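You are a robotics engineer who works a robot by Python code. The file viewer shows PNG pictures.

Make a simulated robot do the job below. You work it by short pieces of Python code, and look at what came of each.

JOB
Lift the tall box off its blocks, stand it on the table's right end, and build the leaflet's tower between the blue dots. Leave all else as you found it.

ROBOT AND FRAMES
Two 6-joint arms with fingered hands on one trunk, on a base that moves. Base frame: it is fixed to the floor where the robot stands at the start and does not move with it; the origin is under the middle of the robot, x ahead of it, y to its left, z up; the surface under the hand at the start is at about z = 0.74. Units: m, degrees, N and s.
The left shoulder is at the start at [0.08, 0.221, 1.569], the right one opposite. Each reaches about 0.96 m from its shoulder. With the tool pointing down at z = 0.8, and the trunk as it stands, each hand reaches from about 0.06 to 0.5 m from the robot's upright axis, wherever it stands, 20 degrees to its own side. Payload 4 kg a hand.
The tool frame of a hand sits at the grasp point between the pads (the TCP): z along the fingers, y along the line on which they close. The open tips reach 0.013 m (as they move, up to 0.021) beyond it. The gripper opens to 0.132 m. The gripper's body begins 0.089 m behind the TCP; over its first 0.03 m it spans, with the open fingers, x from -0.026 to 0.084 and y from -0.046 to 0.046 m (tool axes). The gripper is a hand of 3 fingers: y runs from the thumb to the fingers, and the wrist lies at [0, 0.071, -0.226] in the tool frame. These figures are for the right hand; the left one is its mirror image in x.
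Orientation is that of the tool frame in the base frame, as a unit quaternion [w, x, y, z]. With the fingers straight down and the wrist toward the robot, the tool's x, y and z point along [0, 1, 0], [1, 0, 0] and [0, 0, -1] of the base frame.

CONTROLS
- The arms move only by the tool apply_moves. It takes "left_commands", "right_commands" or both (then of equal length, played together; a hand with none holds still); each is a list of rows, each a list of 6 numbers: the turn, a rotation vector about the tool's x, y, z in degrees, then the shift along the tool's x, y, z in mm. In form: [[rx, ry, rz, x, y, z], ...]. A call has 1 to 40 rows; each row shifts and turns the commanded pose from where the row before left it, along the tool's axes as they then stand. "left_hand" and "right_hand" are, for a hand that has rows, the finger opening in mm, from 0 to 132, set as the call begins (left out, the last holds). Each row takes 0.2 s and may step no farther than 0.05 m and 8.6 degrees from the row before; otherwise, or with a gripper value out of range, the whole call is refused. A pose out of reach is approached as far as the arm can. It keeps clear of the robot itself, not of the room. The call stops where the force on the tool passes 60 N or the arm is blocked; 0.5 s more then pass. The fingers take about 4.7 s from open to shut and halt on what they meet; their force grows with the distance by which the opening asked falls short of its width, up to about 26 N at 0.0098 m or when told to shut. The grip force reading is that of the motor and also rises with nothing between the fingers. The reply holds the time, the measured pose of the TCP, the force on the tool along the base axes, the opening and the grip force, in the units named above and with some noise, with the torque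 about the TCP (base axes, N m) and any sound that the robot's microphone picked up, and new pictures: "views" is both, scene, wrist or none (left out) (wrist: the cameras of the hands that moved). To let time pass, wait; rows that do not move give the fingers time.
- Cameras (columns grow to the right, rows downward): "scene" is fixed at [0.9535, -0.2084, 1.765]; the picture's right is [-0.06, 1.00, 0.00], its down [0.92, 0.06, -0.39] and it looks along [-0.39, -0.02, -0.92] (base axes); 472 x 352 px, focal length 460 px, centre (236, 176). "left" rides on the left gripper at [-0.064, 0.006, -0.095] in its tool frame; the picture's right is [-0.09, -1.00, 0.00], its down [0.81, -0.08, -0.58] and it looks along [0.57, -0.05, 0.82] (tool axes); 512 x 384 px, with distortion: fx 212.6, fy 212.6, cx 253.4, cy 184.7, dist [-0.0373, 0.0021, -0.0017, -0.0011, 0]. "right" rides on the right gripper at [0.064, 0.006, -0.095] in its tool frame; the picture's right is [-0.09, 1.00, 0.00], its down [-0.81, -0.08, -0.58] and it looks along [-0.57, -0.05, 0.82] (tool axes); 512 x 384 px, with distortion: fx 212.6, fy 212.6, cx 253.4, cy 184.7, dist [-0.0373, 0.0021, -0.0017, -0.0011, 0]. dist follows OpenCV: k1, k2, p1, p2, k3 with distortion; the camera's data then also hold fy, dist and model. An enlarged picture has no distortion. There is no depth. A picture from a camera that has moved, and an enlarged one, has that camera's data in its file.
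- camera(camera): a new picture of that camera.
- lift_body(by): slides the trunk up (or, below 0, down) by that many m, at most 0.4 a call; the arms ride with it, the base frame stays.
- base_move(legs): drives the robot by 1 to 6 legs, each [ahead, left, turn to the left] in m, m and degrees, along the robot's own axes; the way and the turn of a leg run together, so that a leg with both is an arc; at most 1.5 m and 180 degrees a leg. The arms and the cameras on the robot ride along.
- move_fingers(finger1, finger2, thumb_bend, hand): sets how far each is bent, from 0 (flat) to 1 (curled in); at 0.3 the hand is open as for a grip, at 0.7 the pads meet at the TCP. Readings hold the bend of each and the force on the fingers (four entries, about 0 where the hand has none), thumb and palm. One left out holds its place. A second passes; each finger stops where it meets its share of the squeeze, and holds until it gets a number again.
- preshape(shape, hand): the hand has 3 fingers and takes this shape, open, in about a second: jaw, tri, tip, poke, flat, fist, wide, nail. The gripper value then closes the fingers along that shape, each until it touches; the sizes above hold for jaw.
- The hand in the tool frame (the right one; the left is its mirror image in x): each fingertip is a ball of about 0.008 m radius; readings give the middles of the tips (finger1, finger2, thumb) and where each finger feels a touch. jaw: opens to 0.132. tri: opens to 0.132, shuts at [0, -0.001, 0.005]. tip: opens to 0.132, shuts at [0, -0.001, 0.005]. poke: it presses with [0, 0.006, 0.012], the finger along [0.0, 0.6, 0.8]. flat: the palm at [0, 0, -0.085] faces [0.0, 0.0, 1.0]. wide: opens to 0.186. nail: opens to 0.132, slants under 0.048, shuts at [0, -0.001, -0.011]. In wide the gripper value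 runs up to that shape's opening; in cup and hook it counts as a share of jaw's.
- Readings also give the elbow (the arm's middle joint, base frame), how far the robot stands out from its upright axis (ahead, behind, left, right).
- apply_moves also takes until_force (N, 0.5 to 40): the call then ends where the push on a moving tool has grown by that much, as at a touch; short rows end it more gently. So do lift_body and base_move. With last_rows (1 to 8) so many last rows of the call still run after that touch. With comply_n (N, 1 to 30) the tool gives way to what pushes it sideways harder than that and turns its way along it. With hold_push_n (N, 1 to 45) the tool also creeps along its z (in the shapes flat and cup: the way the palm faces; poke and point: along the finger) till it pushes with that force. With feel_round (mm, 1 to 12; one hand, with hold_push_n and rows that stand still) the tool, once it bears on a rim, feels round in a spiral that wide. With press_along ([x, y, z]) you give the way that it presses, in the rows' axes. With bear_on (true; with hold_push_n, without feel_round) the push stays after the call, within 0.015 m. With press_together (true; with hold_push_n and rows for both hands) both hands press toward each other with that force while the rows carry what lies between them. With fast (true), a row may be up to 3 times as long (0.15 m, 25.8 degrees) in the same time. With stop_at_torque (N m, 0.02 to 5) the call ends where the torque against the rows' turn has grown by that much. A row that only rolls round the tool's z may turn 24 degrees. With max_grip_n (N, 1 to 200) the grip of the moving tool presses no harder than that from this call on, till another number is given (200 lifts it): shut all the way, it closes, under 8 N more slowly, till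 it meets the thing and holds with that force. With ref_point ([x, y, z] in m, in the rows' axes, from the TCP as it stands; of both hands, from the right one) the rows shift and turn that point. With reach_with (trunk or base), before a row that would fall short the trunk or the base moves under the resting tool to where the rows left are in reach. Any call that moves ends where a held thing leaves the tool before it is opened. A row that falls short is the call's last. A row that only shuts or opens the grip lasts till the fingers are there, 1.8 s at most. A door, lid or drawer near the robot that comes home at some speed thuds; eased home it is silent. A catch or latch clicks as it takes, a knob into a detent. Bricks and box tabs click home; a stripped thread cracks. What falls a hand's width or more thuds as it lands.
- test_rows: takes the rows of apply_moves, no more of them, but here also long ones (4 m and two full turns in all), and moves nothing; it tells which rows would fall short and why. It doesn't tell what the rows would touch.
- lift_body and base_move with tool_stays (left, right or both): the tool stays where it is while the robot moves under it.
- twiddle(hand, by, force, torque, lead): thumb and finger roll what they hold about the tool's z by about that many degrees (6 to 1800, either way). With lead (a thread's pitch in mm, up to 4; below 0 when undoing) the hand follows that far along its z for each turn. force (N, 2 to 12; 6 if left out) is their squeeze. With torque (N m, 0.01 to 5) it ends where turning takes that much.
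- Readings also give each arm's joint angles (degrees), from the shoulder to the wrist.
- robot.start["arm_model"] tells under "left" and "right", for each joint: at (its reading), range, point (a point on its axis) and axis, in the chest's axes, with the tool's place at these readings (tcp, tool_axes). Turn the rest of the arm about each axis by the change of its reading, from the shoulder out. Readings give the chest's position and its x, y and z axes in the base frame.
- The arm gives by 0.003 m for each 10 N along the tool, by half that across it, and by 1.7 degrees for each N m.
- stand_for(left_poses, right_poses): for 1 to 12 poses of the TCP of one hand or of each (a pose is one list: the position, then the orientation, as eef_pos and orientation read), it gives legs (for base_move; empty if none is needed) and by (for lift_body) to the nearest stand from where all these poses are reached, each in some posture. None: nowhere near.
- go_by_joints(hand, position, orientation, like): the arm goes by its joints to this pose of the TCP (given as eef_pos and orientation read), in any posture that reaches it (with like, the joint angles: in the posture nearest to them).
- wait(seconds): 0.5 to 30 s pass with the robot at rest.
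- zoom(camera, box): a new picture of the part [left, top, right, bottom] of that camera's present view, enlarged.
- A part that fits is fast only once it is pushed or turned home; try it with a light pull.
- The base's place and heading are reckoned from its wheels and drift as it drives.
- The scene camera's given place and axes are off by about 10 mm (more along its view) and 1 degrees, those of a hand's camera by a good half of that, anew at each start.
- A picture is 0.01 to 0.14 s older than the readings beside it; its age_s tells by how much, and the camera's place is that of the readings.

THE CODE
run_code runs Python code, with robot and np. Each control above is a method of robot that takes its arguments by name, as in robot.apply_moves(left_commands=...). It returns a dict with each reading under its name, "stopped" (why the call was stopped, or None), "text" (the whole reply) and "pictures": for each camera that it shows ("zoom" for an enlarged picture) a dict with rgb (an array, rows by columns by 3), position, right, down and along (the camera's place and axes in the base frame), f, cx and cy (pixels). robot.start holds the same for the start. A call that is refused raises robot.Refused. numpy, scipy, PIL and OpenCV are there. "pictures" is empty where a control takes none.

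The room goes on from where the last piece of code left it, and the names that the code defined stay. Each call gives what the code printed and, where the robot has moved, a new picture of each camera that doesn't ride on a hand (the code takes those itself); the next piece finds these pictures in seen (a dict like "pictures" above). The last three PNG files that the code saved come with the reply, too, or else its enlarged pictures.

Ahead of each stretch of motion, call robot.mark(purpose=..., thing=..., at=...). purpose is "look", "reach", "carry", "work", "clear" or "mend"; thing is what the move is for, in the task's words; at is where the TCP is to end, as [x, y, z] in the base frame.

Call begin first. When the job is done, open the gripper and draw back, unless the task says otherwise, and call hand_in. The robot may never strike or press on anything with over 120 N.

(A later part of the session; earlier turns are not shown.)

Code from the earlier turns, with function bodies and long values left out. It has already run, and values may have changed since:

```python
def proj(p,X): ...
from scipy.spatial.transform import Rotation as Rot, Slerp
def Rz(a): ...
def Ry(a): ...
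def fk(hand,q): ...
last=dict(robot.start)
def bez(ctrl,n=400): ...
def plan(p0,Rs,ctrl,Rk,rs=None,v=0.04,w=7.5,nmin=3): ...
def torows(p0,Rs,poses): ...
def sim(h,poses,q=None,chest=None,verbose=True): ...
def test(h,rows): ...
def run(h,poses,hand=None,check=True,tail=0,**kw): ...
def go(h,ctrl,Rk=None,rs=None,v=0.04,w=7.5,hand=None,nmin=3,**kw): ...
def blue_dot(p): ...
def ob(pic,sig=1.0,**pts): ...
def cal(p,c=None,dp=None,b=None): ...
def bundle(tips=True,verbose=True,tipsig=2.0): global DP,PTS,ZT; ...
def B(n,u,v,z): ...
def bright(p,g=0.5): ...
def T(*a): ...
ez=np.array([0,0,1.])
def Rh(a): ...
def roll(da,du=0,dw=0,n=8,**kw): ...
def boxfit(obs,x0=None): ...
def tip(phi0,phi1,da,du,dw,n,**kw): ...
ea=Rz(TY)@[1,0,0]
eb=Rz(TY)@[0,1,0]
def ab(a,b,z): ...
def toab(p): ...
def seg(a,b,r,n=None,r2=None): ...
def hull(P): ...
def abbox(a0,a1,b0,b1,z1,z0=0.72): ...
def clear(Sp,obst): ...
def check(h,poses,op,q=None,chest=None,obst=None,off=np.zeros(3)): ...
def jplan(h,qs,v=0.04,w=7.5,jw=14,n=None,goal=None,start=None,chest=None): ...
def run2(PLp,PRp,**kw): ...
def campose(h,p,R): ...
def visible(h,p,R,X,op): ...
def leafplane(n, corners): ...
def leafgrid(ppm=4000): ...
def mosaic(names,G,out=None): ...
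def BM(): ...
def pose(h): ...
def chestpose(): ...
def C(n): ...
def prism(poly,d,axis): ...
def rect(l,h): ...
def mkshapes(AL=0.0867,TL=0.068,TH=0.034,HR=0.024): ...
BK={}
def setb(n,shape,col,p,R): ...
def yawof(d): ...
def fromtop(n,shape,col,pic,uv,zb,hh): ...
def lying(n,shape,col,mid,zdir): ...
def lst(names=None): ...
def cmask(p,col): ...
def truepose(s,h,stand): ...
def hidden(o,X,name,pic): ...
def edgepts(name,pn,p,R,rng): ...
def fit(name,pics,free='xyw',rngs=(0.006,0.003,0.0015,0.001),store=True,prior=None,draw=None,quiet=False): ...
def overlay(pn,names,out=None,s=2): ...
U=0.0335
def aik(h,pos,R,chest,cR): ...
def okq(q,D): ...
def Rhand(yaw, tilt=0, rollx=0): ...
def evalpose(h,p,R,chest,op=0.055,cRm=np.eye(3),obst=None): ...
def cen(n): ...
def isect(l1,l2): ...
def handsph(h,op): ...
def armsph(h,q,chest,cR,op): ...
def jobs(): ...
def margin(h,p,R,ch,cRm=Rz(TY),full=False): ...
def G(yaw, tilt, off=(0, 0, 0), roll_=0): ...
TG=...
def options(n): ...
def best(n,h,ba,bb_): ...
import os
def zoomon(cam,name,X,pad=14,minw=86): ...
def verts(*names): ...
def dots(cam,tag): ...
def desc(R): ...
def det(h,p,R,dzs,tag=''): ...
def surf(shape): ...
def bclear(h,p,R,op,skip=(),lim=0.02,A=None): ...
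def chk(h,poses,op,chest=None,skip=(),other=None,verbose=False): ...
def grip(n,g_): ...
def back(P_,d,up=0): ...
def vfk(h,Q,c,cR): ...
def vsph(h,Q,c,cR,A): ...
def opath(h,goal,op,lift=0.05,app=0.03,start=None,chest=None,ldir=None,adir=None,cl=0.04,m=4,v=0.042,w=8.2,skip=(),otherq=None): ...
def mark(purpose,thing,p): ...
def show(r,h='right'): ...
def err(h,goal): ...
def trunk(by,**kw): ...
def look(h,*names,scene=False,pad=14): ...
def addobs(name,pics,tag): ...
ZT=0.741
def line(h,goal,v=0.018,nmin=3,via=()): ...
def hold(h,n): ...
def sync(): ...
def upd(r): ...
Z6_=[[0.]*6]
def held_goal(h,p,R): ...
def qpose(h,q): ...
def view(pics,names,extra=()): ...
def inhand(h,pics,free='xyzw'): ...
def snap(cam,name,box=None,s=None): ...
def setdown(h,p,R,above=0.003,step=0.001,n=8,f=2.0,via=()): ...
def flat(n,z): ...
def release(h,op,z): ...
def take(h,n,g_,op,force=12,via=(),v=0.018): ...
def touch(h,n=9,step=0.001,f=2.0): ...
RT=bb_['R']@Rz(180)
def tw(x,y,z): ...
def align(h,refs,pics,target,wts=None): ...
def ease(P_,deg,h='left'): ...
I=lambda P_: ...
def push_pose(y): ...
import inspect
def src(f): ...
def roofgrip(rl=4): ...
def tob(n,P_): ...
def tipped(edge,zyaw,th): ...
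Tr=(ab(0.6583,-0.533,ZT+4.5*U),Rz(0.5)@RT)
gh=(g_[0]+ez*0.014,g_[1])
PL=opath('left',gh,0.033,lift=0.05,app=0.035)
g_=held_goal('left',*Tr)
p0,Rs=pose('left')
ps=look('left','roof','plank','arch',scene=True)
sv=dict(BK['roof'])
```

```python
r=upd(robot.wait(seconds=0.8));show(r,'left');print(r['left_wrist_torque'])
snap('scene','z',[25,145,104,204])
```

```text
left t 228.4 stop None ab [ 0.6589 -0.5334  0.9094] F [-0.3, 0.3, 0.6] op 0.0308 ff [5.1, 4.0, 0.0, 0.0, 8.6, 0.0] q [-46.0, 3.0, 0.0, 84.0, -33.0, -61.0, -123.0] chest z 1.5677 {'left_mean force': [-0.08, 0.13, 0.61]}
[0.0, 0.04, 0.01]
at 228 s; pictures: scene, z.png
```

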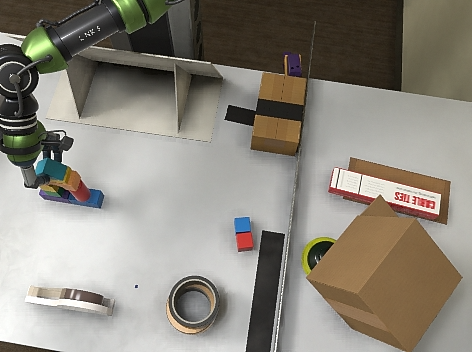

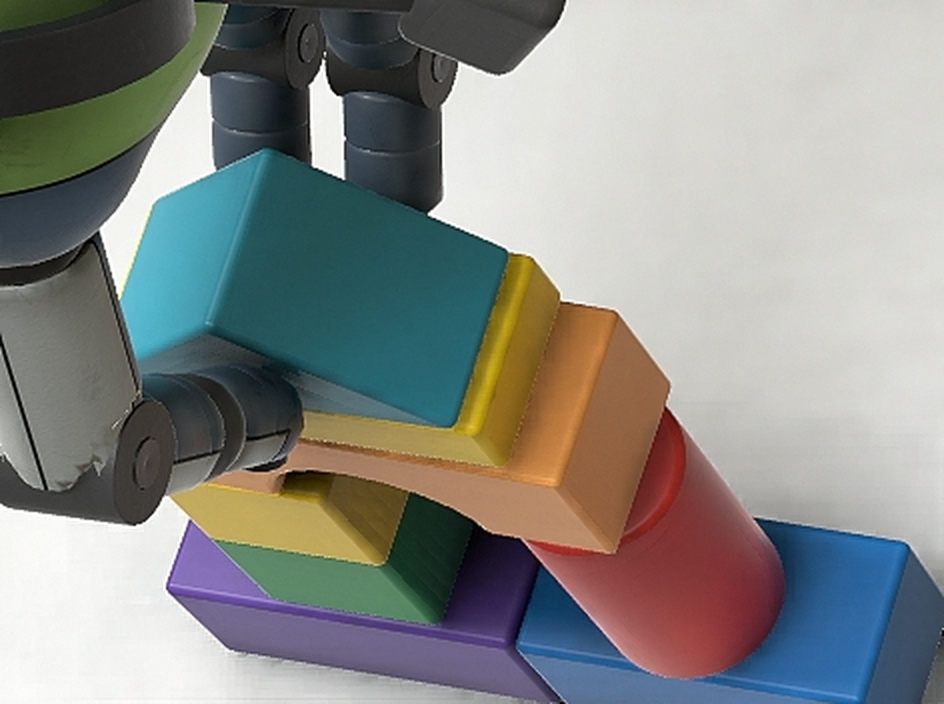

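```python
release('left',54,ZT+4.5*U);print(last['left_fingertips'])
ps=look('left','roof','plank','arch',scene=True)
for n in ('roof','plank','arch'): fit(n,ps[1:],store=False,rngs=(0.003,0.0015,0.001))
fit('roof',ps,rngs=(0.003,0.0015,0.001));view(ps,['roof','plank']);os.rename('t.png','t1.png')
ps=look(None,'bluecube','redcube',scene=True);fit('bluecube',ps);fit('redcube',ps);view(ps,['bluecube','redcube'])
def pairpose():
    b,r_=BK['bluecube'],BK['redcube'];R=Rot.from_matrix([b['R'],r_['R']]).mean().as_matrix()@Rz(90);return (b['p']+r_['p'])/2,R
pp,Rp=pairpose();print('rel',(Rp.T@(BK['redcube']['p']-BK['bluecube']['p'])*1000).round(1))
Tq=(tw(*TG['pair']),RT);print(toab(Tq[0]))
for t in (12,15,18):
    gq=G(0,t,(0,-.002,.02))
    det('left',pp+Rp@gq[0],Rp@gq[1],[0,0.02,0.03],f'pick {t}');P_=(Tq[0]+RT@gq[0],RT@gq[1]);det('left',*P_,[0,0.01,0.02,0.03,0.04],f'place {t}')
    for up in (0,0.02,0.05): print('   up',up,bclear('left',P_[0]+ez*up,P_[1],0.065,('bluecube','redcube'),0.025))
```

```text
left t 229.8 stop None ab [ 0.659  -0.5333  0.9092] F [0.3, -0.1, -0.7] op 0.0534 ff [0.0, 0.0, 0.2, 0.0, 0.1, 0.1] q [-46.0, 3.0, 0.0, 84.0, -33.0, -61.0, -123.0] chest z 1.5677 {'left_mean force': [0.0, 0.1, 0.55]}
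[[-0.0121, 0.0348, 0.0048], [0.0122, 0.0341, 0.0051], [-0.0003, -0.0361, 0.0051]]
roof ab [ 0.6584 -0.5349  0.8918] xyaw -88.9 z [0. 0. 1.] moved mm [-0.6 -0.1  0. ] n [68] res mm 0.06
plank ab [ 0.6583 -0.5335  0.875 ] xyaw 90.9 z [0. 0. 1.] moved mm [ 0.4 -0.3  0. ] n [45] res mm 0.06
arch ab [ 0.659  -0.533   0.8415] xyaw -90.1 z [0. 0. 1.] moved mm [ 0.3 -0.1  0. ] n [58] res mm 0.1
roof ab [ 0.6583 -0.5348  0.8918] xyaw -88.8 z [0. 0. 1.] moved mm [-0.6  0.   0. ] n [82, 68] res mm 0.19
bluecube ab [ 0.6672 -0.1335  0.741 ] xyaw 104.0 z [0. 0. 1.] moved mm [0.2 0.1 0. ] n [54] res mm 0.15
redcube ab [ 0.7017 -0.1229  0.741 ] xyaw 106.5 z [0. 0. 1.] moved mm [ 0. -0.  0.] n [84] res mm 0.13
rel [-36.1  -1.1   0. ]
[ 0.6233 -0.5322  0.741 ]
pick 12 y-165: [0 e55 w-26 r141 c35] [0.02 e62 w-29 r147 c27] [0.03 e65 w-31 r149 c21] 
place 12 y-90: [0.02 e22 w-81 r-19 c46] [0.03 e32 w-86 r-22 c33] [0.04 e38 w-89 r-23 c25] 
   up 0 {'green': 2.1, 'plank': 11.3, 'yellow': 7.9, 'purple': 1.4, 'bluebar': 13.1, 'cyl': 17.5, 'arch': 11.4, 'roof': 9.4}
   up 0.02 {'green': 0.4, 'plank': 14.5, 'yellow': 3.5, 'purple': 4.7, 'bluebar': 14.0, 'cyl': 14.9, 'arch': 9.1, 'roof': 9.5}
   up 0.05 {'green': 1.8, 'plank': 12.6, 'yellow': 0.7, 'cyl': 14.9, 'arch': 5.2, 'roof': 13.6}
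pick 15 y-165: [0 e53 w-28 r136 c41] [0.02 e61 w-31 r142 c26] [0.03 e64 w-33 r145 c21] 
place 15 y-90: [0.02 e26 w-82 r-16 c37] [0.03 e34 w-86 r-19 c29] [0.04 e40 w-89 r-21 c20] 
   up 0 {'green': 2.4, 'plank': 18.2, 'yellow': 10.0, 'purple': 1.5, 'bluebar': 13.1, 'cyl': 17.9, 'arch': 15.3, 'roof': 17.0}
   up 0.02 {'green': 0.5, 'plank': 19.1, 'yellow': 4.6, 'purple': 5.2, 'bluebar': 13.9, 'cyl': 14.9, 'arch': 12.3, 'roof': 17.0}
   up 0.05 {'green': 2.2, 'plank': 15.7, 'yellow': 0.8, 'cyl': 14.9, 'arch': 6.1, 'roof': 17.3}
pick 18 y-165: [0 e51 w-30 r131 c40] [0.02 e59 w-33 r138 c29] [0.03 e62 w-35 r141 c21] 
place 18 y-90: [0.02 e27 w-82 r-13 c26] [0.03 e35 w-86 r-16 c21] [0.04 e41 w-88 r-18 c17] 
   up 0 {'green': 2.7, 'yellow': 11.6, 'purple': 1.7, 'bluebar': 13.1, 'cyl': 18.2, 'arch': 19.2, 'roof': 24.5}
   up 0.02 {'green': 0.7, 'plank': 23.6, 'yellow': 5.8, 'purple': 5.7, 'bluebar': 13.9, 'cyl': 14.9, 'arch': 15.3, 'roof': 24.5}
   up 0.05 {'green': 2.7, 'plank': 18.5, 'yellow': 1.0, 'cyl': 14.9, 'arch': 7.2, 'roof': 21.1}
at 230 s; pictures: scene, t1.png, t.png
```

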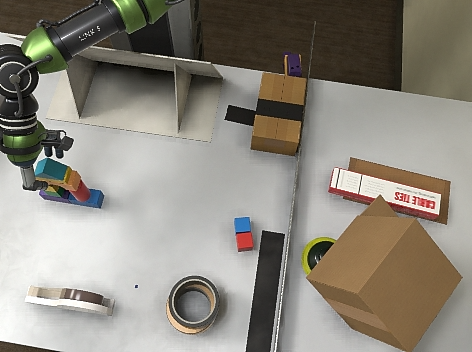

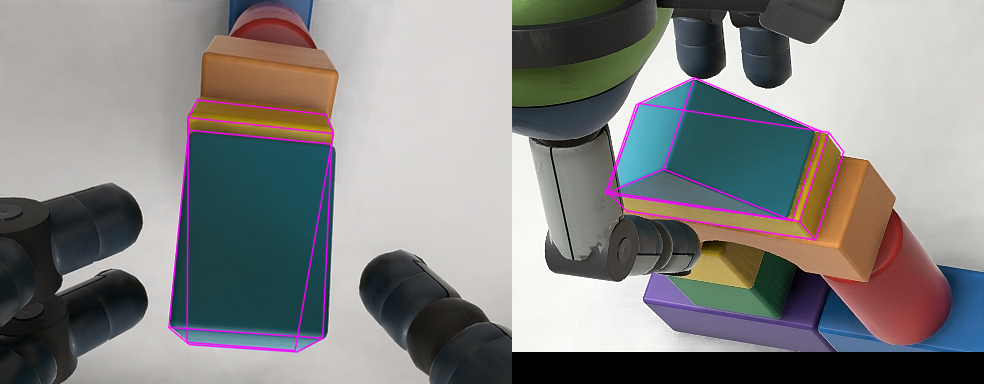

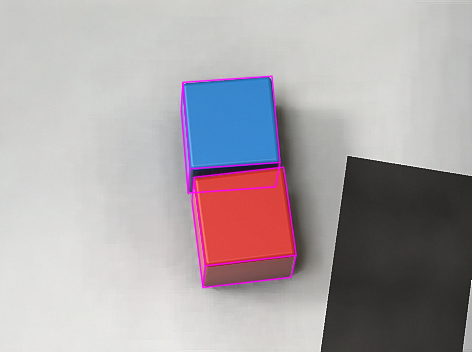

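```python
print([ (j['range']) for j in robot.start['arm_model']['left']['joints']] if 'joints' in robot.start['arm_model']['left'] else robot.start['arm_model']['left'])
c,cR=chestpose()
for t in (-10,0,5,8,12,15):
    gq=G(0,t,(0,-.002,.02))
    for db in (0,0.08,0.14,0.2):
        q,D=aik('left',pp+Rp@gq[0],Rp@gq[1],c+eb*db,cR);print(t,db,q.round(),round(D,3))
```

```text
{'at': [-10.13, 46.13, 0.0, 29.36, 7.12, -114.76, 10.79], 'range': [[-107.0, 107.0], [-66.0, 124.0], [0.0, 0.0], [2.0, 147.0], [-164.0, 164.0], [-115.0, 115.0], [-172.0, 172.0]], 'point': [[0.0741, 0.2222, 0.1038], [0.0745, 0.2221, 0.0002], [0.1546, 0.2078, -0.0774], [0.3673, 0.1697, -0.2312], [0.4625, 0.1527, -0.295], [0.6843, 0.1131, -0.3525], [0.6396, 0.1131, -0.4064]], 'axis': [[-0.0035, 0.0008, 1.0], [-0.1759, -0.9844, 0.0002], [0.0, 0.0, 0.0], [-0.1759, -0.9844, 0.0002], [-0.9539, 0.1705, 0.247], [-0.1444, -0.9822, 0.1203], [0.6384, 0.0004, 0.7697]], 'slides': [False, False, False, False, False, False, False], 'tcp': [0.6149, 0.1129, -0.5785], 'tool_axes': [[0.0002, 1.0, -0.0008], [1.0, -0.0002, 0.0057], [0.0057, -0.0008, -1.0]]}
-10 0 [  12.    2.    0.   58.  -28.  -22. -158.] 0.665
-10 0.08 [  -2.    1.    0.   59.  -42.  -29. -134.] 0.662
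-10 0.14 [ -13.    2.    0.   57.  -47.  -35. -122.] 0.666
-10 0.2 [ -23.    5.    0.   53.  -50.  -41. -112.] 0.675
0 0 [ 19.   1.   0.  59.   7. -20. 171.] 0.662
0 0.08 [   5.   -1.    0.   62.  -18.  -22. -155.] 0.654
0 0.14 [  -6.   -1.    0.   62.  -32.  -26. -133.] 0.655
0 0.2 [ -17.    1.    0.   59.  -41.  -32. -118.] 0.661
5 0 [ 23.   2.   0.  58.  23. -22. 156.] 0.664
5 0.08 [   8.   -2.    0.   62.   -2.  -20. -170.] 0.654
5 0.14 [  -3.   -2.    0.   63.  -21.  -22. -143.] 0.652
5 0.2 [ -14.   -1.    0.   61.  -35.  -27. -122.] 0.656
8 0 [ 25.   2.   0.  57.  31. -24. 149.] 0.666
8 0.08 [ 11.  -2.   0.  62.   9. -20. 180.] 0.654
8 0.14 [  -1.   -3.    0.   63.  -12.  -20. -151.] 0.652
8 0.2 [ -12.   -2.    0.   62.  -30.  -24. -126.] 0.655
12 0 [ 27.   3.   0.  56.  41. -26. 140.] 0.67
12 0.08 [ 14.  -2.   0.  61.  24. -20. 166.] 0.656
12 0.14 [   2.   -3.    0.   63.    2.  -18. -164.] 0.652
12 0.2 [  -9.   -2.    0.   62.  -21.  -20. -134.] 0.654
15 0 [ 29.   4.   0.  54.  47. -28. 135.] 0.673
15 0.08 [ 16.  -1.   0.  60.  34. -21. 157.] 0.659
15 0.14 [   5.   -3.    0.   62.   14.  -18. -176.] 0.654
15 0.2 [  -7.   -3.    0.   62.  -12.  -17. -142.] 0.655
at 230 s; pictures: none, as the robot has not moved
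```

```python
s_=inspect.getsource(opath)
s_=s_.replace("def opath(h,goal,op,","def opath2(h,goal,op,f0=False,f1=False,")
s_=s_.replace("    for q in head[2:]+tail[:-1]","    head=[flip(q) if f0 else q for q in head];tail=[flip(q) if f1 else q for q in tail]\n    for q in head[2:]+tail[:-1]")
s_=s_.replace("160,-14,166","160,111,166")
s_=s_.replace("0.001*np.diff(Q,axis=0).ravel(),","0.001*np.diff(Q,axis=0).ravel(),0.008*np.diff(Q[:,4])*np.exp(-((Q[1:,5]+Q[:-1,5])/2/16)**2),")
s_=s_.replace("    return jplan(h,ctrl(s.x),v=v,w=w,","    global QP;QP=ctrl(s.x)\n    return jplan(h,ctrl(s.x),v=v,w=w,jw=10,")
def flip(q):
    wr=lambda a:(a+180)%360-180
    q=np.array(q,float);q[4]=wr(q[4]+180);q[5]*=-1;q[6]=wr(q[6]+180);return q
exec(s_)
gq=G(0,15,(0,-.002,.02));GP=(pp+Rp@gq[0],Rp@gq[1]);GL=back(GP,0.04)
PL=opath2('left',GL,0.07,f1=True,lift=0.06,app=0.04,ldir=(ez+eb*0.4)/1.077)
print(bez(QP,15).round())
chk('left',PL,0.07,verbose=True)
print([desc(R) for p,R in PL],[round(np.degrees(np.arccos(-R[2,2]))) for p,R in PL])
print([min(list(bclear('left',p,R,0.054).values())+[99]) for p,R in PL])
print(test('left',torows(*pose('left'),PL+[GP]))['text'])
```

```text
[[ -46.    3.    0.   83.  -33.  -60. -123.]
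 [ -45.    1.    0.   90.  -32.  -64. -127.]
 [ -46.   -4.    0.   96.  -36.  -66. -124.]
 [ -52.  -13.    0.  102.  -51.  -66. -111.]
 [ -56.  -25.    0.  106.  -71.  -59.  -94.]
 [ -47.  -34.    0.  109.  -84.  -40.  -82.]
 [ -23.  -37.    0.  110.  -89.  -11.  -81.]
 [   2.  -36.    0.  110.  -92.   15.  -80.]
 [  15.  -33.    0.  109. -101.   29.  -73.]
 [  20.  -29.    0.  107. -114.   33.  -62.]
 [  22.  -25.    0.  104. -125.   36.  -52.]
 [  24.  -20.    0.  100. -135.   39.  -44.]
 [  27.  -13.    0.   92. -141.   41.  -37.]
 [  30.   -6.    0.   80. -144.   41.  -32.]
 [  31.    0.    0.   66. -141.   36.  -36.]]
1 [ 0.6595 -0.5276  0.9221] [ -45.    2.    0.   86.  -32.  -62. -125.]
2 [ 0.6539 -0.5128  0.9442] [ -45.   -0.    0.   92.  -33.  -65. -127.]
3 [ 0.6278 -0.4821  0.9475] [ -48.   -7.    0.   98.  -41.  -67. -120.]
4 [ 0.6081 -0.4546  0.9458] [ -52.  -13.    0.  102.  -51.  -66. -111.]
5 [ 0.5974 -0.4291  0.9498] [ -55.  -19.    0.  104.  -61.  -64. -102.]
6 [ 0.5931 -0.4064  0.9589] [-56. -26.   0. 106. -71. -59. -93.]
7 [ 0.5919 -0.3869  0.9676] [-53. -31.   0. 108. -80. -50. -86.]
8 [ 0.5925 -0.3738  0.9685] [-46. -34.   0. 109. -84. -40. -82.]
9 [ 0.5937 -0.3629  0.9662] [-39. -36.   0. 110. -87. -30. -81.]
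10 [ 0.5955 -0.3528  0.9637] [-30. -37.   0. 110. -88. -20. -81.]
11 [ 0.5985 -0.3426  0.9622] [-22. -37.   0. 110. -89. -10. -81.]
12 [ 0.6028 -0.3316  0.9624] [-13. -37.   0. 110. -84.  -0. -87.]
13 [ 0.6083 -0.3185  0.9641] [ -3. -36.   0. 110.  89. -10.  99.]
14 [ 0.6146 -0.3015  0.9654] [  6. -35.   0. 110.  86. -20. 101.]
15 [ 0.6217 -0.2765  0.9596] [ 15. -33.   0. 109.  78. -29. 107.]
16 [ 0.6291 -0.2543  0.9478] [ 19. -30.   0. 107.  68. -32. 116.]
17 [ 0.6375 -0.2325  0.935 ] [ 21. -27.   0. 105.  58. -35. 125.]
18 [ 0.6459 -0.2048  0.9171] [ 24. -22.   0. 102.  48. -38. 133.]
19 [ 0.6561 -0.1732  0.8919] [ 26. -16.   0.  95.  41. -41. 141.]
20 [ 0.6684 -0.1441  0.8646] [ 29. -10.   0.  86.  36. -41. 146.]
21 [ 0.6784 -0.123   0.836 ] [ 30.  -4.   0.  76.  36. -40. 148.]
22 [ 0.6812 -0.1162  0.8154] [ 31.  -1.   0.  70.  37. -37. 146.]
23 [ 0.6809 -0.1152  0.804 ] [ 31.   0.   0.  66.  39. -36. 144.]
left 23 rows Dmax 0.6416 w -67.0 -0.0 r -127.0 148.0 dq 186.0 clear mm {'roof': (17, 1), 'bluecube': (16, 23), 'redcube': (18, 23)}
['y181', 'y182', 'y184', 'y185', 'y185', 'y183', 'y179', 'y177', 'y176', 'y175', 'y175', 'y176', 'y176', 'y177', 'y178', 'y179', 'y180', 'y182', 'y-174', 'y-170', 'y-166', 'y-165', 'y-165'] [0, 2, 8, 15, 22, 29, 34, 35, 35, 34, 34, 34, 35, 35, 34, 30, 25, 20, 16, 15, 15, 15, 15]
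[8.8, 19.8, 99, 99, 99, 99, 99, 99, 99, 99, 99, 99, 99, 99, 99, 99, 99, 99, 99, 99, 99, 99, 14.7]
left hand would fall short: row 16, 17, 18, 19, 20 (row 16: the arm would meet the robot's body; short by 0.024 m and 4.0 degrees; another posture of the arm reaches the last pose; with reach_with the robot looks for a place from which the rows are in reach)
left fingertips at the last pose, as now bent (base frame): [[0.632, -0.178, 0.757], [0.636, -0.201, 0.763], [0.703, -0.177, 0.761]]
at 230 s; pictures: scene
```

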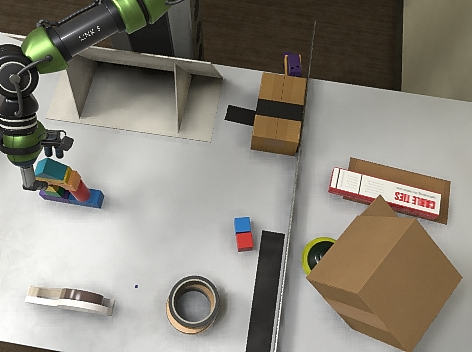

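```python
s2_=s_.replace("lo=np.array([-102,-60,","lo=np.array([-102,Q2MIN,")
exec(s2_)
for Q2MIN in (-14,-4):
    PL=opath2('left',GL,0.07,f1=True,lift=0.06,app=0.03,ldir=(ez+eb*0.4)/1.077)
    print(bez(QP,12).round())
    chk('left',PL,0.07,verbose=True)
    print([desc(R) for p,R in PL],[round(np.degrees(np.arccos(-R[2,2]))) for p,R in PL])
    print([min(list(bclear('left',p,R,0.054).values())+[99]) for p,R in PL])
    print(test('left',torows(*pose('left'),PL+[GP]))['text'])
    globals()['PL_%d'%-Q2MIN]=PL
```

```text
[[ -46.    3.    0.   83.  -33.  -60. -123.]
 [ -44.    1.    0.   92.  -31.  -65. -129.]
 [ -43.   -4.    0.   99.  -35.  -69. -133.]
 [ -42.  -10.    0.  103.  -45.  -71. -134.]
 [ -37.  -14.    0.  100.  -59.  -65. -125.]
 [ -26.  -13.    0.   92.  -75.  -48. -106.]
 [ -13.  -12.    0.   85.  -90.  -31.  -88.]
 [  -1.  -12.    0.   83. -103.  -16.  -76.]
 [  15.  -10.    0.   81. -108.    2.  -66.]
 [  29.   -7.    0.   78. -113.   21.  -56.]
 [  33.   -4.    0.   75. -132.   34.  -40.]
 [  31.    0.    0.   66. -141.   36.  -36.]]
1 [ 0.6596 -0.5278  0.9216] [ -45.    2.    0.   86.  -32.  -62. -125.]
2 [ 0.6586 -0.514   0.9444] [ -44.    1.    0.   92.  -31.  -65. -128.]
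3 [ 0.6497 -0.4789  0.9598] [ -43.   -3.    0.   97.  -34.  -69. -132.]
4 [ 0.6387 -0.4403  0.9625] [ -43.   -6.    0.  101.  -38.  -71. -134.]
5 [ 0.6318 -0.4008  0.9633] [ -43.  -10.    0.  103.  -43.  -71. -134.]
6 [ 0.6336 -0.3608  0.9631] [ -41.  -12.    0.  103.  -50.  -70. -132.]
7 [ 0.6517 -0.3257  0.9589] [ -38.  -14.    0.  101.  -58.  -65. -126.]
8 [ 0.682  -0.301   0.9502] [ -32.  -14.    0.   97.  -66.  -58. -118.]
9 [ 0.7122 -0.2821  0.94  ] [ -27.  -13.    0.   92.  -74.  -50. -108.]
10 [ 0.7373 -0.2646  0.9296] [-21. -12.   0.  88. -81. -41. -98.]
11 [ 0.7544 -0.2435  0.9203] [-14. -12.   0.  85. -90. -32. -89.]
12 [ 0.761  -0.2174  0.9106] [ -6. -12.   0.  83. -99. -22. -80.]
13 [ 0.7594 -0.189   0.8989] [   2.  -12.    0.   82. -105.  -13.  -73.]
14 [ 0.7541 -0.1609  0.887 ] [  11.  -11.    0.   81. -107.   -3.  -69.]
15 [ 0.7471 -0.1361  0.8784] [ 19. -10.   0.  80.  72.  -6. 116.]
16 [ 0.7385 -0.1173  0.8727] [ 26.  -8.   0.  79.  69. -16. 121.]
17 [ 0.7258 -0.109   0.865 ] [ 31.  -6.   0.  77.  63. -25. 128.]
18 [ 0.7104 -0.1113  0.8524] [ 33.  -4.   0.  76.  53. -32. 136.]
19 [ 0.6939 -0.114   0.8354] [ 32.  -3.   0.  74.  43. -36. 143.]
20 [ 0.6831 -0.115   0.8161] [ 31.  -1.   0.  70.  38. -37. 145.]
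21 [ 0.6809 -0.1152  0.804 ] [ 31.   0.   0.  66.  39. -36. 144.]
left 21 rows Dmax 0.6416 w -71.0 -3.0 r -134.0 145.0 dq 184.0 clear mm {'stand': (27, 14), 'roof': (17, 1), 'bluecube': (16, 21), 'redcube': (18, 21)}
['y181', 'y181', 'y181', 'y181', 'y182', 'y184', 'y-174', 'y-172', 'y-169', 'y-168', 'y-168', 'y-168', 'y-167', 'y-163', 'y-159', 'y-157', 'y-157', 'y-160', 'y-163', 'y-165', 'y-165'] [0, 1, 5, 11, 17, 23, 28, 31, 33, 35, 37, 37, 35, 32, 30, 29, 27, 23, 18, 15, 15]
[8.7, 16.4, 99, 99, 99, 99, 99, 99, 99, 99, 99, 99, 99, 99, 99, 99, 99, 99, 99, 99, 14.7]
every row is in reach
left fingertips at the last pose, as now bent (base frame): [[0.632, -0.178, 0.757], [0.636, -0.201, 0.763], [0.703, -0.177, 0.761]]
[[ -46.    3.    0.   83.  -33.  -60. -123.]
 [ -44.    1.    0.   92.  -31.  -66. -129.]
 [ -42.   -1.    0.   96.  -33.  -71. -134.]
 [ -38.   -3.    0.   95.  -41.  -75. -138.]
 [ -32.   -4.    0.   89.  -56.  -70. -130.]
 [ -24.   -3.    0.   81.  -74.  -53. -110.]
 [ -13.   -3.    0.   76.  -92.  -35.  -91.]
 [  -1.   -4.    0.   76. -105.  -18.  -76.]
 [  15.   -4.    0.   79. -110.    2.  -66.]
 [  28.   -3.    0.   79. -115.   23.  -55.]
 [  32.   -2.    0.   76. -133.   36.  -40.]
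 [  31.    0.    0.   66. -141.   36.  -36.]]
1 [ 0.6596 -0.5277  0.9219] [ -45.    2.    0.   86.  -32.  -62. -125.]
2 [ 0.6598 -0.5131  0.945 ] [ -44.    1.    0.   91.  -31.  -65. -129.]
3 [ 0.6578 -0.4751  0.9581] [ -42.   -1.    0.   96.  -33.  -70. -133.]
4 [ 0.6546 -0.4341  0.957 ] [ -40.   -2.    0.   96.  -36.  -73. -136.]
5 [ 0.6548 -0.3931  0.9532] [ -38.   -3.    0.   95.  -41.  -75. -138.]
6 [ 0.6628 -0.3531  0.9479] [ -36.   -4.    0.   93.  -47.  -74. -136.]
7 [ 0.6839 -0.3188  0.9408] [ -32.   -4.    0.   90.  -55.  -70. -131.]
8 [ 0.7146 -0.2931  0.9337] [ -29.   -4.    0.   86.  -63.  -63. -123.]
9 [ 0.7474 -0.274   0.9276] [ -25.   -3.    0.   82.  -71.  -55. -113.]
10 [ 0.776  -0.2592  0.923 ] [ -20.   -3.    0.   79.  -80.  -47. -103.]
11 [ 0.7986 -0.2427  0.9204] [-15.  -3.   0.  76. -89. -38. -94.]
12 [ 0.8138 -0.219   0.9199] [ -9.  -3.   0.  76. -98. -28. -84.]
13 [ 0.8196 -0.1906  0.9193] [  -1.   -4.    0.   76. -105.  -18.  -76.]
14 [ 0.8184 -0.1625  0.9178] [   7.   -4.    0.   78. -108.   -9.  -71.]
15 [ 0.8125 -0.138   0.9169] [ 14.  -4.   0.  79.  70.  -1. 114.]
16 [ 0.8019 -0.118   0.9166] [ 21.  -4.   0.  79.  69. -11. 118.]
17 [ 0.7845 -0.1048  0.9123] [ 27.  -3.   0.  79.  66. -21. 124.]
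18 [ 0.757  -0.103   0.8948] [ 31.  -3.   0.  79.  59. -30. 132.]
19 [ 0.7278 -0.1079  0.8688] [ 32.  -3.   0.  77.  50. -35. 139.]
20 [ 0.6996 -0.1125  0.8393] [ 32.  -2.   0.  74.  42. -37. 144.]
21 [ 0.6844 -0.1147  0.8166] [ 31.  -1.   0.  70.  38. -37. 145.]
22 [ 0.6809 -0.1152  0.804 ] [ 31.   0.   0.  66.  39. -36. 144.]
left 22 rows Dmax 0.6416 w -75.0 -1.0 r -138.0 145.0 dq 185.0 clear mm {'roof': (17, 1), 'bluecube': (16, 22), 'redcube': (18, 22)}
['y181', 'y182', 'y182', 'y184', 'y-174', 'y-171', 'y-168', 'y-167', 'y-167', 'y-167', 'y-168', 'y-169', 'y-169', 'y-166', 'y-163', 'y-161', 'y-160', 'y-161', 'y-163', 'y-164', 'y-165', 'y-165'] [0, 1, 6, 13, 19, 24, 28, 31, 33, 36, 38, 39, 38, 36, 34, 33, 32, 28, 22, 18, 15, 15]
[8.7, 16.2, 99, 99, 99, 99, 99, 99, 99, 99, 99, 99, 99, 99, 99, 99, 99, 99, 99, 99, 99, 14.7]
every row is in reach
left fingertips at the last pose, as now bent (base frame): [[0.632, -0.178, 0.756], [0.636, -0.2, 0.763], [0.703, -0.177, 0.76]]
at 230 s; pictures: scene
```

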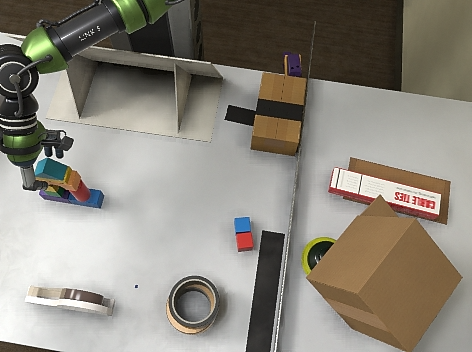

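```python
Q2MIN=-14;PLa=PL_14
Tq=(ab(0.6223,-0.5322,ZT),RT);GQ=(Tq[0]+RT@gq[0],RT@gq[1]);gh=(GQ[0]+ez*0.037-ea*0.014,GQ[1])
PLb=opath2('left',gh,0.065,f0=True,lift=0.05,app=0.03,start=GP,adir=(eb+ez*0.3)/1.04,skip=('bluecube','redcube'),cl=0.035)
print(bez(QP,12).round())
chk('left',PLb,0.065,verbose=True,skip=('bluecube','redcube'))
print([desc(R) for p,R in PLb],[round(np.degrees(np.arccos(-R[2,2]))) for p,R in PLb])
allp=PLa[2:10:3]+PLa[10:17]+PLa[18::2]+[GP]+PLb;print(len(allp))
print(test('left',torows(*pose('left'),allp[:40]))['text'])
```

```text
[[  29.    4.    0.   54. -133.   28.  -45.]
 [  29.    0.    0.   65. -140.   33.  -35.]
 [  26.   -1.    0.   72. -140.   31.  -31.]
 [  19.   -1.    0.   74. -131.   21.  -29.]
 [  10.    0.    0.   75. -119.    7.  -28.]
 [   1.    2.    0.   74. -107.   -7.  -28.]
 [  -8.    4.    0.   72.  -95.  -22.  -27.]
 [ -17.    6.    0.   71.  -82.  -36.  -26.]
 [ -26.    7.    0.   67.  -70.  -50.  -26.]
 [ -36.    8.    0.   62.  -56.  -66.  -25.]
 [ -48.   10.    0.   56.  -41.  -84.  -24.]
 [ -56.   17.    0.   44.  -32.  -90.  -20.]]
1 [ 0.6844 -0.1254  0.7744] [ 29.   3.   0.  57.  45. -30. 138.]
2 [ 0.6873 -0.1263  0.7945] [ 29.   1.   0.  64.  40. -33. 143.]
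3 [ 0.7097 -0.1351  0.8254] [ 27.  -1.   0.  70.  39. -33. 148.]
4 [ 0.7402 -0.1494  0.8473] [ 24.  -1.   0.  73.  42. -29. 150.]
5 [ 0.7705 -0.1662  0.8678] [ 21.  -1.   0.  74.  46. -24. 151.]
6 [ 0.7996 -0.1851  0.8884] [ 18.  -1.   0.  74.  51. -19. 151.]
7 [ 0.8268 -0.2061  0.9093] [ 14.  -0.   0.  75.  56. -13. 152.]
8 [ 0.8517 -0.2297  0.9303] [ 10.   0.   0.  75.  61.  -7. 152.]
9 [ 0.8739 -0.2564  0.9506] [   5.    1.    0.   74. -111.   -1.  -29.]
10 [ 0.8929 -0.2865  0.9694] [  -0.    2.    0.   74. -105.   -9.  -28.]
11 [ 0.9067 -0.3181  0.9844] [ -6.   4.   0.  73. -97. -18. -27.]
12 [ 0.9126 -0.3493  0.9914] [-12.   5.   0.  72. -90. -27. -27.]
13 [ 0.9069 -0.3794  0.9846] [-18.   6.   0.  70. -82. -37. -26.]
14 [ 0.8879 -0.4048  0.9627] [-23.   7.   0.  68. -74. -45. -26.]
15 [ 0.8631 -0.4228  0.9366] [-27.   7.   0.  67. -69. -52. -26.]
16 [ 0.8354 -0.4371  0.9111] [-31.   8.   0.  65. -63. -58. -26.]
17 [ 0.8053 -0.4497  0.8876] [-34.   8.   0.  63. -58. -63. -25.]
18 [ 0.773  -0.4615  0.8666] [-38.   8.   0.  61. -54. -69. -25.]
19 [ 0.7388 -0.473   0.8486] [-41.   9.   0.  60. -49. -74. -25.]
20 [ 0.7032 -0.4843  0.8336] [-45.   9.   0.  58. -44. -79. -25.]
21 [ 0.6668 -0.4959  0.8211] [-48.  11.   0.  55. -40. -84. -24.]
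22 [ 0.6303 -0.5096  0.8108] [-52.  12.   0.  52. -35. -89. -23.]
23 [ 0.6089 -0.5238  0.8046] [-55.  15.   0.  47. -32. -91. -21.]
24 [ 0.6051 -0.5322  0.8023] [-56.  17.   0.  44. -32. -90. -20.]
left 24 rows Dmax 0.6939 w -91.0 -1.0 r -29.0 152.0 dq 181.0 clear mm {'table': (17, 1), 'rolls': (10, 4), 'disp': (32, 16), 'plank': (-20, 20), 'arch': (-18, 21), 'roof': (-15, 21), 'yellow': (-12, 21), 'cyl': (11, 20), 'green': (-5, 22)}
['y-165', 'y-165', 'y-164', 'y-162', 'y-160', 'y-157', 'y-153', 'y-148', 'y-142', 'y-135', 'y-128', 'y-122', 'y-116', 'y-112', 'y-109', 'y-106', 'y-103', 'y-100', 'y-97', 'y-94', 'y-92', 'y-91', 'y-90', 'y-90'] [15, 15, 17, 21, 26, 31, 37, 42, 48, 53, 58, 60, 60, 58, 54, 49, 44, 39, 34, 29, 23, 18, 15, 15]
37
every row is in reach
left fingertips at the last pose, as now bent (base frame): [[0.539, -0.613, 0.795], [0.562, -0.615, 0.801], [0.557, -0.544, 0.799]]
at 230 s; pictures: scene
```

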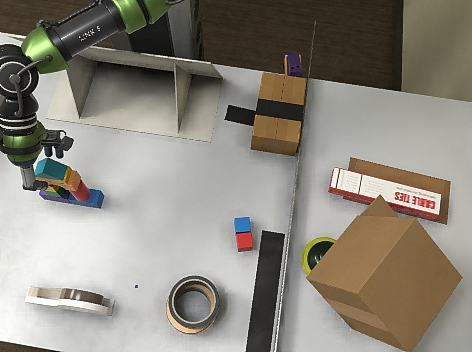

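```python
s3_=s2_.replace("f1=False,","f1=False,init=None,").replace("    s=least_squares(f,x0[:,idx].ravel(),max_nfev=40","    x0=x0 if init is None else np.array(init,float)\n    s=least_squares(f,x0[:,idx].ravel(),max_nfev=80")
exec(s3_)
INIT=[[27,-3,0,75,-128,28,-45],[20,-6,0,78,-110,8,-55],[10,-6,0,78,-100,-8,-58],[-5,-5,0,78,-75,-40,-55],[-25,-2,0,72,-48,-78,-50],[-42,5,0,60,-40,-90,-35]]
gh=(GQ[0]+ez*0.032-ea*0.014,GQ[1])
PLb=opath2('left',gh,0.065,f0=True,init=INIT,m=6,lift=0.04,app=0.05,start=GP,adir=eb,skip=('bluecube','redcube'),cl=0.03)
print(bez(QP,12).round())
chk('left',PLb,0.065,verbose=True,skip=('bluecube','redcube'))
print([desc(R) for p,R in PLb],[round(np.degrees(np.arccos(-R[2,2]))) for p,R in PLb])
allp=PLa[2:10:3]+PLa[10:17]+PLa[18::2]+[GP]+PLb;print(len(allp))
print(test('left',torows(*pose('left'),allp[:40]))['text'])
```

```text
[[  29.    4.    0.   54. -133.   28.  -45.]
 [  29.   -0.    0.   66. -139.   33.  -36.]
 [  29.   -5.    0.   73. -125.   31.  -41.]
 [  28.   -8.    0.   78. -105.   25.  -49.]
 [  22.  -10.    0.   78.  -96.   17.  -51.]
 [   6.  -11.    0.   79.  -94.   -7.  -48.]
 [ -10.  -12.    0.   80.  -82.  -33.  -53.]
 [ -20.   -9.    0.   77.  -65.  -49.  -60.]
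 [ -27.   -3.    0.   68.  -54.  -62.  -55.]
 [ -33.   -5.    0.   73.  -37.  -73.  -59.]
 [ -43.   -1.    0.   69.  -28.  -84.  -47.]
 [ -56.   18.    0.   41.  -32.  -89.  -19.]]
1 [ 0.6842 -0.1254  0.7745] [ 29.   3.   0.  57.  45. -30. 138.]
2 [ 0.6862 -0.1271  0.7947] [ 29.   0.   0.  64.  41. -33. 143.]
3 [ 0.7004 -0.1407  0.8248] [ 29.  -3.   0.  71.  48. -32. 142.]
4 [ 0.7138 -0.1526  0.8452] [ 29.  -5.   0.  74.  57. -30. 138.]
5 [ 0.7245 -0.162   0.8632] [ 28.  -7.   0.  76.  67. -27. 134.]
6 [ 0.7337 -0.1733  0.8792] [ 27.  -9.   0.  78.  77. -25. 130.]
7 [ 0.7454 -0.1957  0.8838] [ 21. -10.   0.  78.  84. -16. 129.]
8 [ 0.7515 -0.2114  0.8791] [ 15. -10.   0.  78.  85.  -7. 130.]
9 [ 0.7547 -0.224   0.8765] [  9. -11.   0.  78. -94.  -3. -49.]
10 [ 0.7557 -0.2357  0.8765] [  3. -11.   0.  79. -93. -13. -48.]
11 [ 0.7534 -0.2477  0.878 ] [ -3. -12.   0.  79. -89. -23. -49.]
12 [ 0.7452 -0.2623  0.8764] [-10. -12.   0.  80. -82. -33. -53.]
13 [ 0.7299 -0.2826  0.8645] [-15. -11.   0.  80. -73. -42. -58.]
14 [ 0.7128 -0.3077  0.8413] [-21.  -9.   0.  77. -64. -50. -60.]
15 [ 0.6975 -0.331   0.8156] [-25.  -5.   0.  70. -58. -58. -57.]
16 [ 0.6722 -0.3517  0.8003] [-29.  -3.   0.  68. -50. -65. -55.]
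17 [ 0.6372 -0.373   0.7977] [-32.  -4.   0.  71. -42. -70. -58.]
18 [ 0.6043 -0.3976  0.8007] [-34.  -6.   0.  74. -34. -74. -59.]
19 [ 0.5798 -0.4295  0.8018] [-39.  -4.   0.  74. -28. -80. -55.]
20 [ 0.5814 -0.453   0.7961] [-44.  -0.   0.  68. -28. -84. -45.]
21 [ 0.591  -0.4733  0.7925] [-48.   5.   0.  60. -30. -87. -36.]
22 [ 0.6016 -0.499   0.7934] [-52.  11.   0.  51. -32. -89. -26.]
23 [ 0.6053 -0.5202  0.796 ] [-55.  16.   0.  44. -32. -89. -21.]
24 [ 0.6051 -0.5322  0.7973] [-56.  18.   0.  41. -32. -89. -19.]
left 24 rows Dmax 0.6979 w -89.0 -3.0 r -60.0 143.0 dq 179.0 clear mm {'table': (17, 1), 'stand': (17, 11), 'rolls': (29, 5), 'green': (15, 23), 'yellow': (18, 24)}
['y-165', 'y-165', 'y-162', 'y-159', 'y-155', 'y-150', 'y-146', 'y-142', 'y-139', 'y-136', 'y-133', 'y-129', 'y-126', 'y-123', 'y-118', 'y-113', 'y-110', 'y-108', 'y-104', 'y-99', 'y-95', 'y-91', 'y-90', 'y-90'] [15, 16, 21, 27, 33, 39, 42, 41, 40, 39, 39, 37, 33, 27, 22, 17, 13, 12, 13, 10, 10, 13, 15, 15]
37
every row is in reach
left fingertips at the last pose, as now bent (base frame): [[0.539, -0.613, 0.79], [0.562, -0.615, 0.796], [0.557, -0.544, 0.793]]
at 230 s; pictures: scene
```

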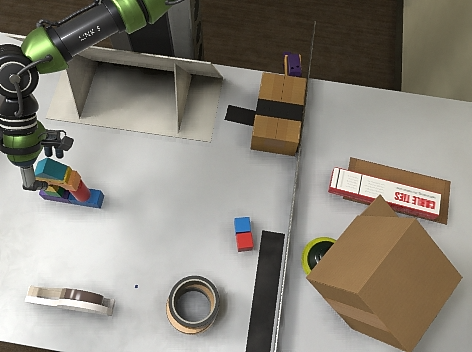

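```python
mark('reach','red cube and blue cube',GP[0])
run('left',PLa,hand=90);err('left',GL)
ps=look('left','bluecube','redcube',scene=True)
for n in ('bluecube','redcube'): fit(n,ps[:1])
view(ps,['bluecube','redcube']);os.rename('t.png','t1.png')
pp,Rp=pairpose();print('rel',(Rp.T@(BK['redcube']['p']-BK['bluecube']['p'])*1000).round(1))
TW=['bluebar','purple','green','cyl','yellow','arch','plank','roof']
ps=look(None,*TW,scene=True)
for n in TW: fit(n,ps,'xy' if n=='cyl' else 'xyw',store=False,rngs=(0.003,0.0015,0.001))
view(ps,[])
```

```text
21 rows
left t 234.4 stop None ab [ 0.681  -0.1133  0.8038] F [-0.7, 0.4, -1.4] op 0.0896 ff [0.0, 0.0, 0.0, 0.1, 0.0, 0.0] q [32.0, -1.0, 0.0, 68.0, -141.0, 36.0, -37.0] chest z 1.568 {}
  err mm [ 0.1  1.9 -0.2] deg [-0.2 -0.1  0.1]
bluecube ab [ 0.6664 -0.1319  0.741 ] xyaw 104.6 z [0. 0. 1.] moved mm [-0.8  1.6  0. ] n [81] res mm 0.07
redcube ab [ 0.7003 -0.1213  0.741 ] xyaw 106.7 z [0. 0. 1.] moved mm [-1.4  1.6  0. ] n [84] res mm 0.11
rel [-35.5  -1.1   0. ]
bluebar ab [ 0.6592 -0.4981  0.741 ] xyaw 90.0 z [0. 0. 1.] moved mm [ 0.  -0.1  0. ] n [32] res mm 0.04
purple ab [ 0.6588 -0.5666  0.741 ] xyaw 91.2 z [0. 0. 1.] moved mm [-0.6 -0.3  0. ] n [13] res mm 0.06
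green ab [ 0.658  -0.5632  0.7745] xyaw 90.7 z [0. 0. 1.] moved mm [-0.3 -0.7  0. ] n [18] res mm 0.09
cyl ab [ 0.6604 -0.5007  0.7745] xyaw -37.8 z [0. 0. 1.] moved mm [ 0.4 -0.1  0. ] n [74] res mm 0.25
yellow ab [ 0.6584 -0.5616  0.808 ] xyaw 90.1 z [0. 0. 1.] moved mm [-0.3 -0.   0. ] n [32] res mm 0.06
arch ab [ 0.6589 -0.5329  0.8415] xyaw -90.4 z [0. 0. 1.] moved mm [ 0.2 -0.   0. ] n [86] res mm 0.1
plank ab [ 0.6584 -0.5336  0.875 ] xyaw 90.8 z [0. 0. 1.] moved mm [ 0.5 -0.4  0. ] n [58] res mm 0.12
roof ab [ 0.6584 -0.535   0.8918] xyaw -88.9 z [0. 0. 1.] moved mm [ 0.1 -0.1  0. ] n [78] res mm 0.08
at 234 s; pictures: scene, t1.png, t.png
```

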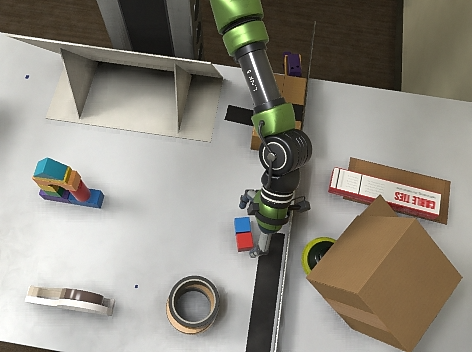

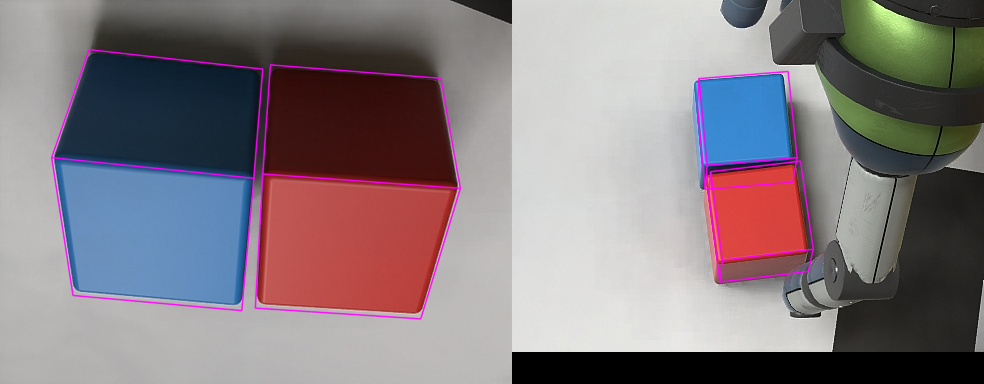

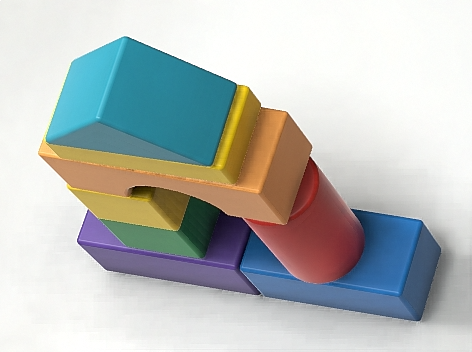

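```python
gq=G(0,15,(0,-.0013,.02));GP=(pp+Rp@gq[0],Rp@gq[1])
P_=line('left',GP);chk('left',P_,0.086);run('left',P_,hand=84);err('left',GP)
ps=look('left','bluecube','redcube',scene=True,pad=30)
for n in ('bluecube','redcube'): fit(n,ps[:1])
view(ps,['bluecube','redcube']);pp,Rp=pairpose()
def tipsin(h,p_,R_):
    p,R=pose(h);return ((np.array(last[h+'_fingertips'])@R.T+p-p_)@R_*1000).round(1)
print(tipsin('left',pp,Rp))
```

```text
left 5 rows Dmax 0.6717 w -35.0 -28.0 r 136.0 143.0 dq 4.0 clear mm {'table': (8, 5), 'rail': (27, 5), 'bluecube': (8, 3), 'redcube': (8, 5)}
5 rows
left t 235.9 stop None ab [ 0.6818 -0.1231  0.7649] F [-0.8, 0.4, -0.1] op 0.0836 ff [0.1, 0.0, 0.1, 0.0, 0.0, 0.0] q [30.0, 3.0, 0.0, 55.0, -134.0, 29.0, -44.0] chest z 1.568 {}
  err mm [-0.9  1.2 -0.4] deg [ 0.2  0.6 -0.4]
bluecube ab [ 0.6663 -0.1311  0.741 ] xyaw 104.7 z [0. 0. 1.] moved mm [-0.1  0.9  0. ] n [83] res mm 0.04
redcube ab [ 0.7004 -0.1205  0.741 ] xyaw 106.9 z [0. 0. 1.] moved mm [0.1 0.8 0. ] n [84] res mm 0.06
[[ 50.5 -14.2  15.7]
 [ 50.6   8.1  22. ]
 [-50.8  -1.8  19. ]]
at 236 s; pictures: scene, t.png
```

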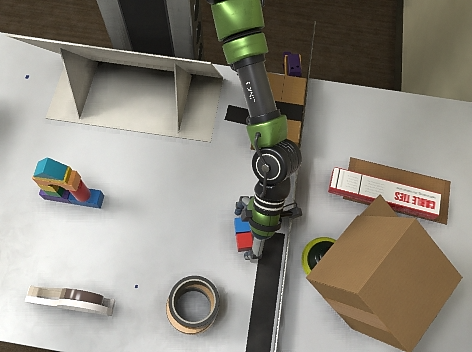

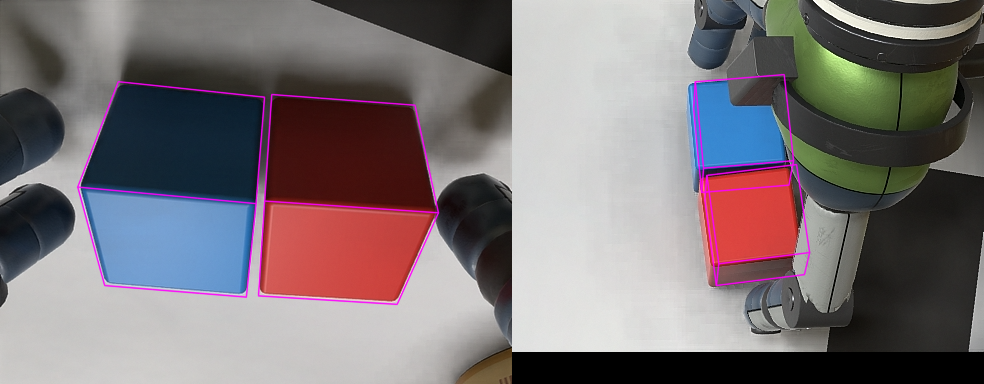

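```python
for n in ('bluecube','redcube'):
    p_,R_=fit(n,ps[:1],'xyzw',store=False);print(tipsin('left',p_,R_@Rz(90)))
    p_,R_=fit(n,ps[:1],'xyzuvw',store=False);print(tipsin('left',p_,R_@Rz(90)))
p,R=pose('left');T_=np.array([[-0.012,0.05,0.005],[0.012,0.05,0.005],[0,-0.051,0.004]])@R.T+p
print(proj(C(ps[0]),T_))
```

```text
bluecube ab [ 0.6663 -0.1314  0.7406] xyaw 104.6 z [0. 0. 1.] moved mm [ 0.  -0.3 -0.4] n [83] res mm 0.05
[[ 32.9 -14.3  16. ]
 [ 32.5   8.   22.4]
 [-68.7  -4.   19.4]]
bluecube ab [ 0.6662 -0.1314  0.7406] xyaw 104.5 z [0.004 0.    1.   ] moved mm [-0.1 -0.3 -0.4] n [83] res mm 0.05
[[ 32.9 -14.2  15.9]
 [ 32.5   8.1  22.3]
 [-68.7  -4.2  19.7]]
redcube ab [ 0.7006 -0.1208  0.7405] xyaw 106.6 z [0. 0. 1.] moved mm [ 0.2 -0.4 -0.5] n [84] res mm 0.05
[[ 68.3 -15.1  16.1]
 [ 68.7   7.2  22.5]
 [-32.8  -1.3  19.5]]
redcube ab [ 0.7007 -0.1208  0.7406] xyaw 106.9 z [-0.003  0.     1.   ] moved mm [ 0.3 -0.3 -0.4] n [84] res mm 0.06
[[ 68.2 -15.5  16.3]
 [ 68.7   6.8  22.6]
 [-32.8  -1.1  19.4]]
[[ 24.8962 129.1684]
 [ 43.4668 222.0825]
 [474.8398 216.4605]]
at 236 s; pictures: none, as the robot has not moved
```

```python
r=upd(robot.apply_moves(left_commands=Z6_,left_hand=0,max_grip_n=11));show(r,'left');print(r.get('left_touch'))
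ps=look('left','bluecube','redcube',scene=True,pad=30)
for n in ('bluecube','redcube'): fit(n,ps[:1]);fit(n,ps[:1],'xyzuvw',store=False)
view(ps,['bluecube','redcube']);pp,Rp=pairpose();print(tipsin('left',pp,Rp));print('rel',(Rp.T@(BK['redcube']['p']-BK['bluecube']['p'])*1000).round(1))
```

```text
left t 241.1 stop None ab [ 0.6818 -0.1232  0.7648] F [-0.2, -0.7, -0.9] op 0.063 ff [5.2, 5.2, 0.0, 0.0, 10.5, 0.0] q [30.0, 3.0, 0.0, 55.0, -134.0, 29.0, -44.0] chest z 1.568 {'left_mean force': [-0.02, 0.0, -0.29]}
[[-0.0124, 0.034, 0.0047], [0.0107, 0.0337, 0.0044], [-0.0008, -0.0335, 0.0043]]
bluecube ab [ 0.6658 -0.1311  0.741 ] xyaw 105.3 z [0. 0. 1.] moved mm [-0.5 -0.1  0. ] n [72] res mm 0.11
bluecube ab [ 0.6658 -0.1313  0.7407] xyaw 105.3 z [ 0.005 -0.007  1.   ] moved mm [-0.  -0.2 -0.3] n [72] res mm 0.06
redcube ab [ 0.6981 -0.1212  0.741 ] xyaw 105.9 z [0. 0. 1.] moved mm [-2.3 -0.7  0. ] n [82] res mm 0.06
redcube ab [ 0.6981 -0.1211  0.7411] xyaw 106.0 z [-0.003  0.001  1.   ] moved mm [0.  0.1 0.1] n [83] res mm 0.06
[[ 39.2 -14.5  16. ]
 [ 38.5   9.3  21.3]
 [-40.9  -2.5  19.5]]
rel [-33.8  -0.9   0. ]
at 242 s; pictures: scene, t.png
```

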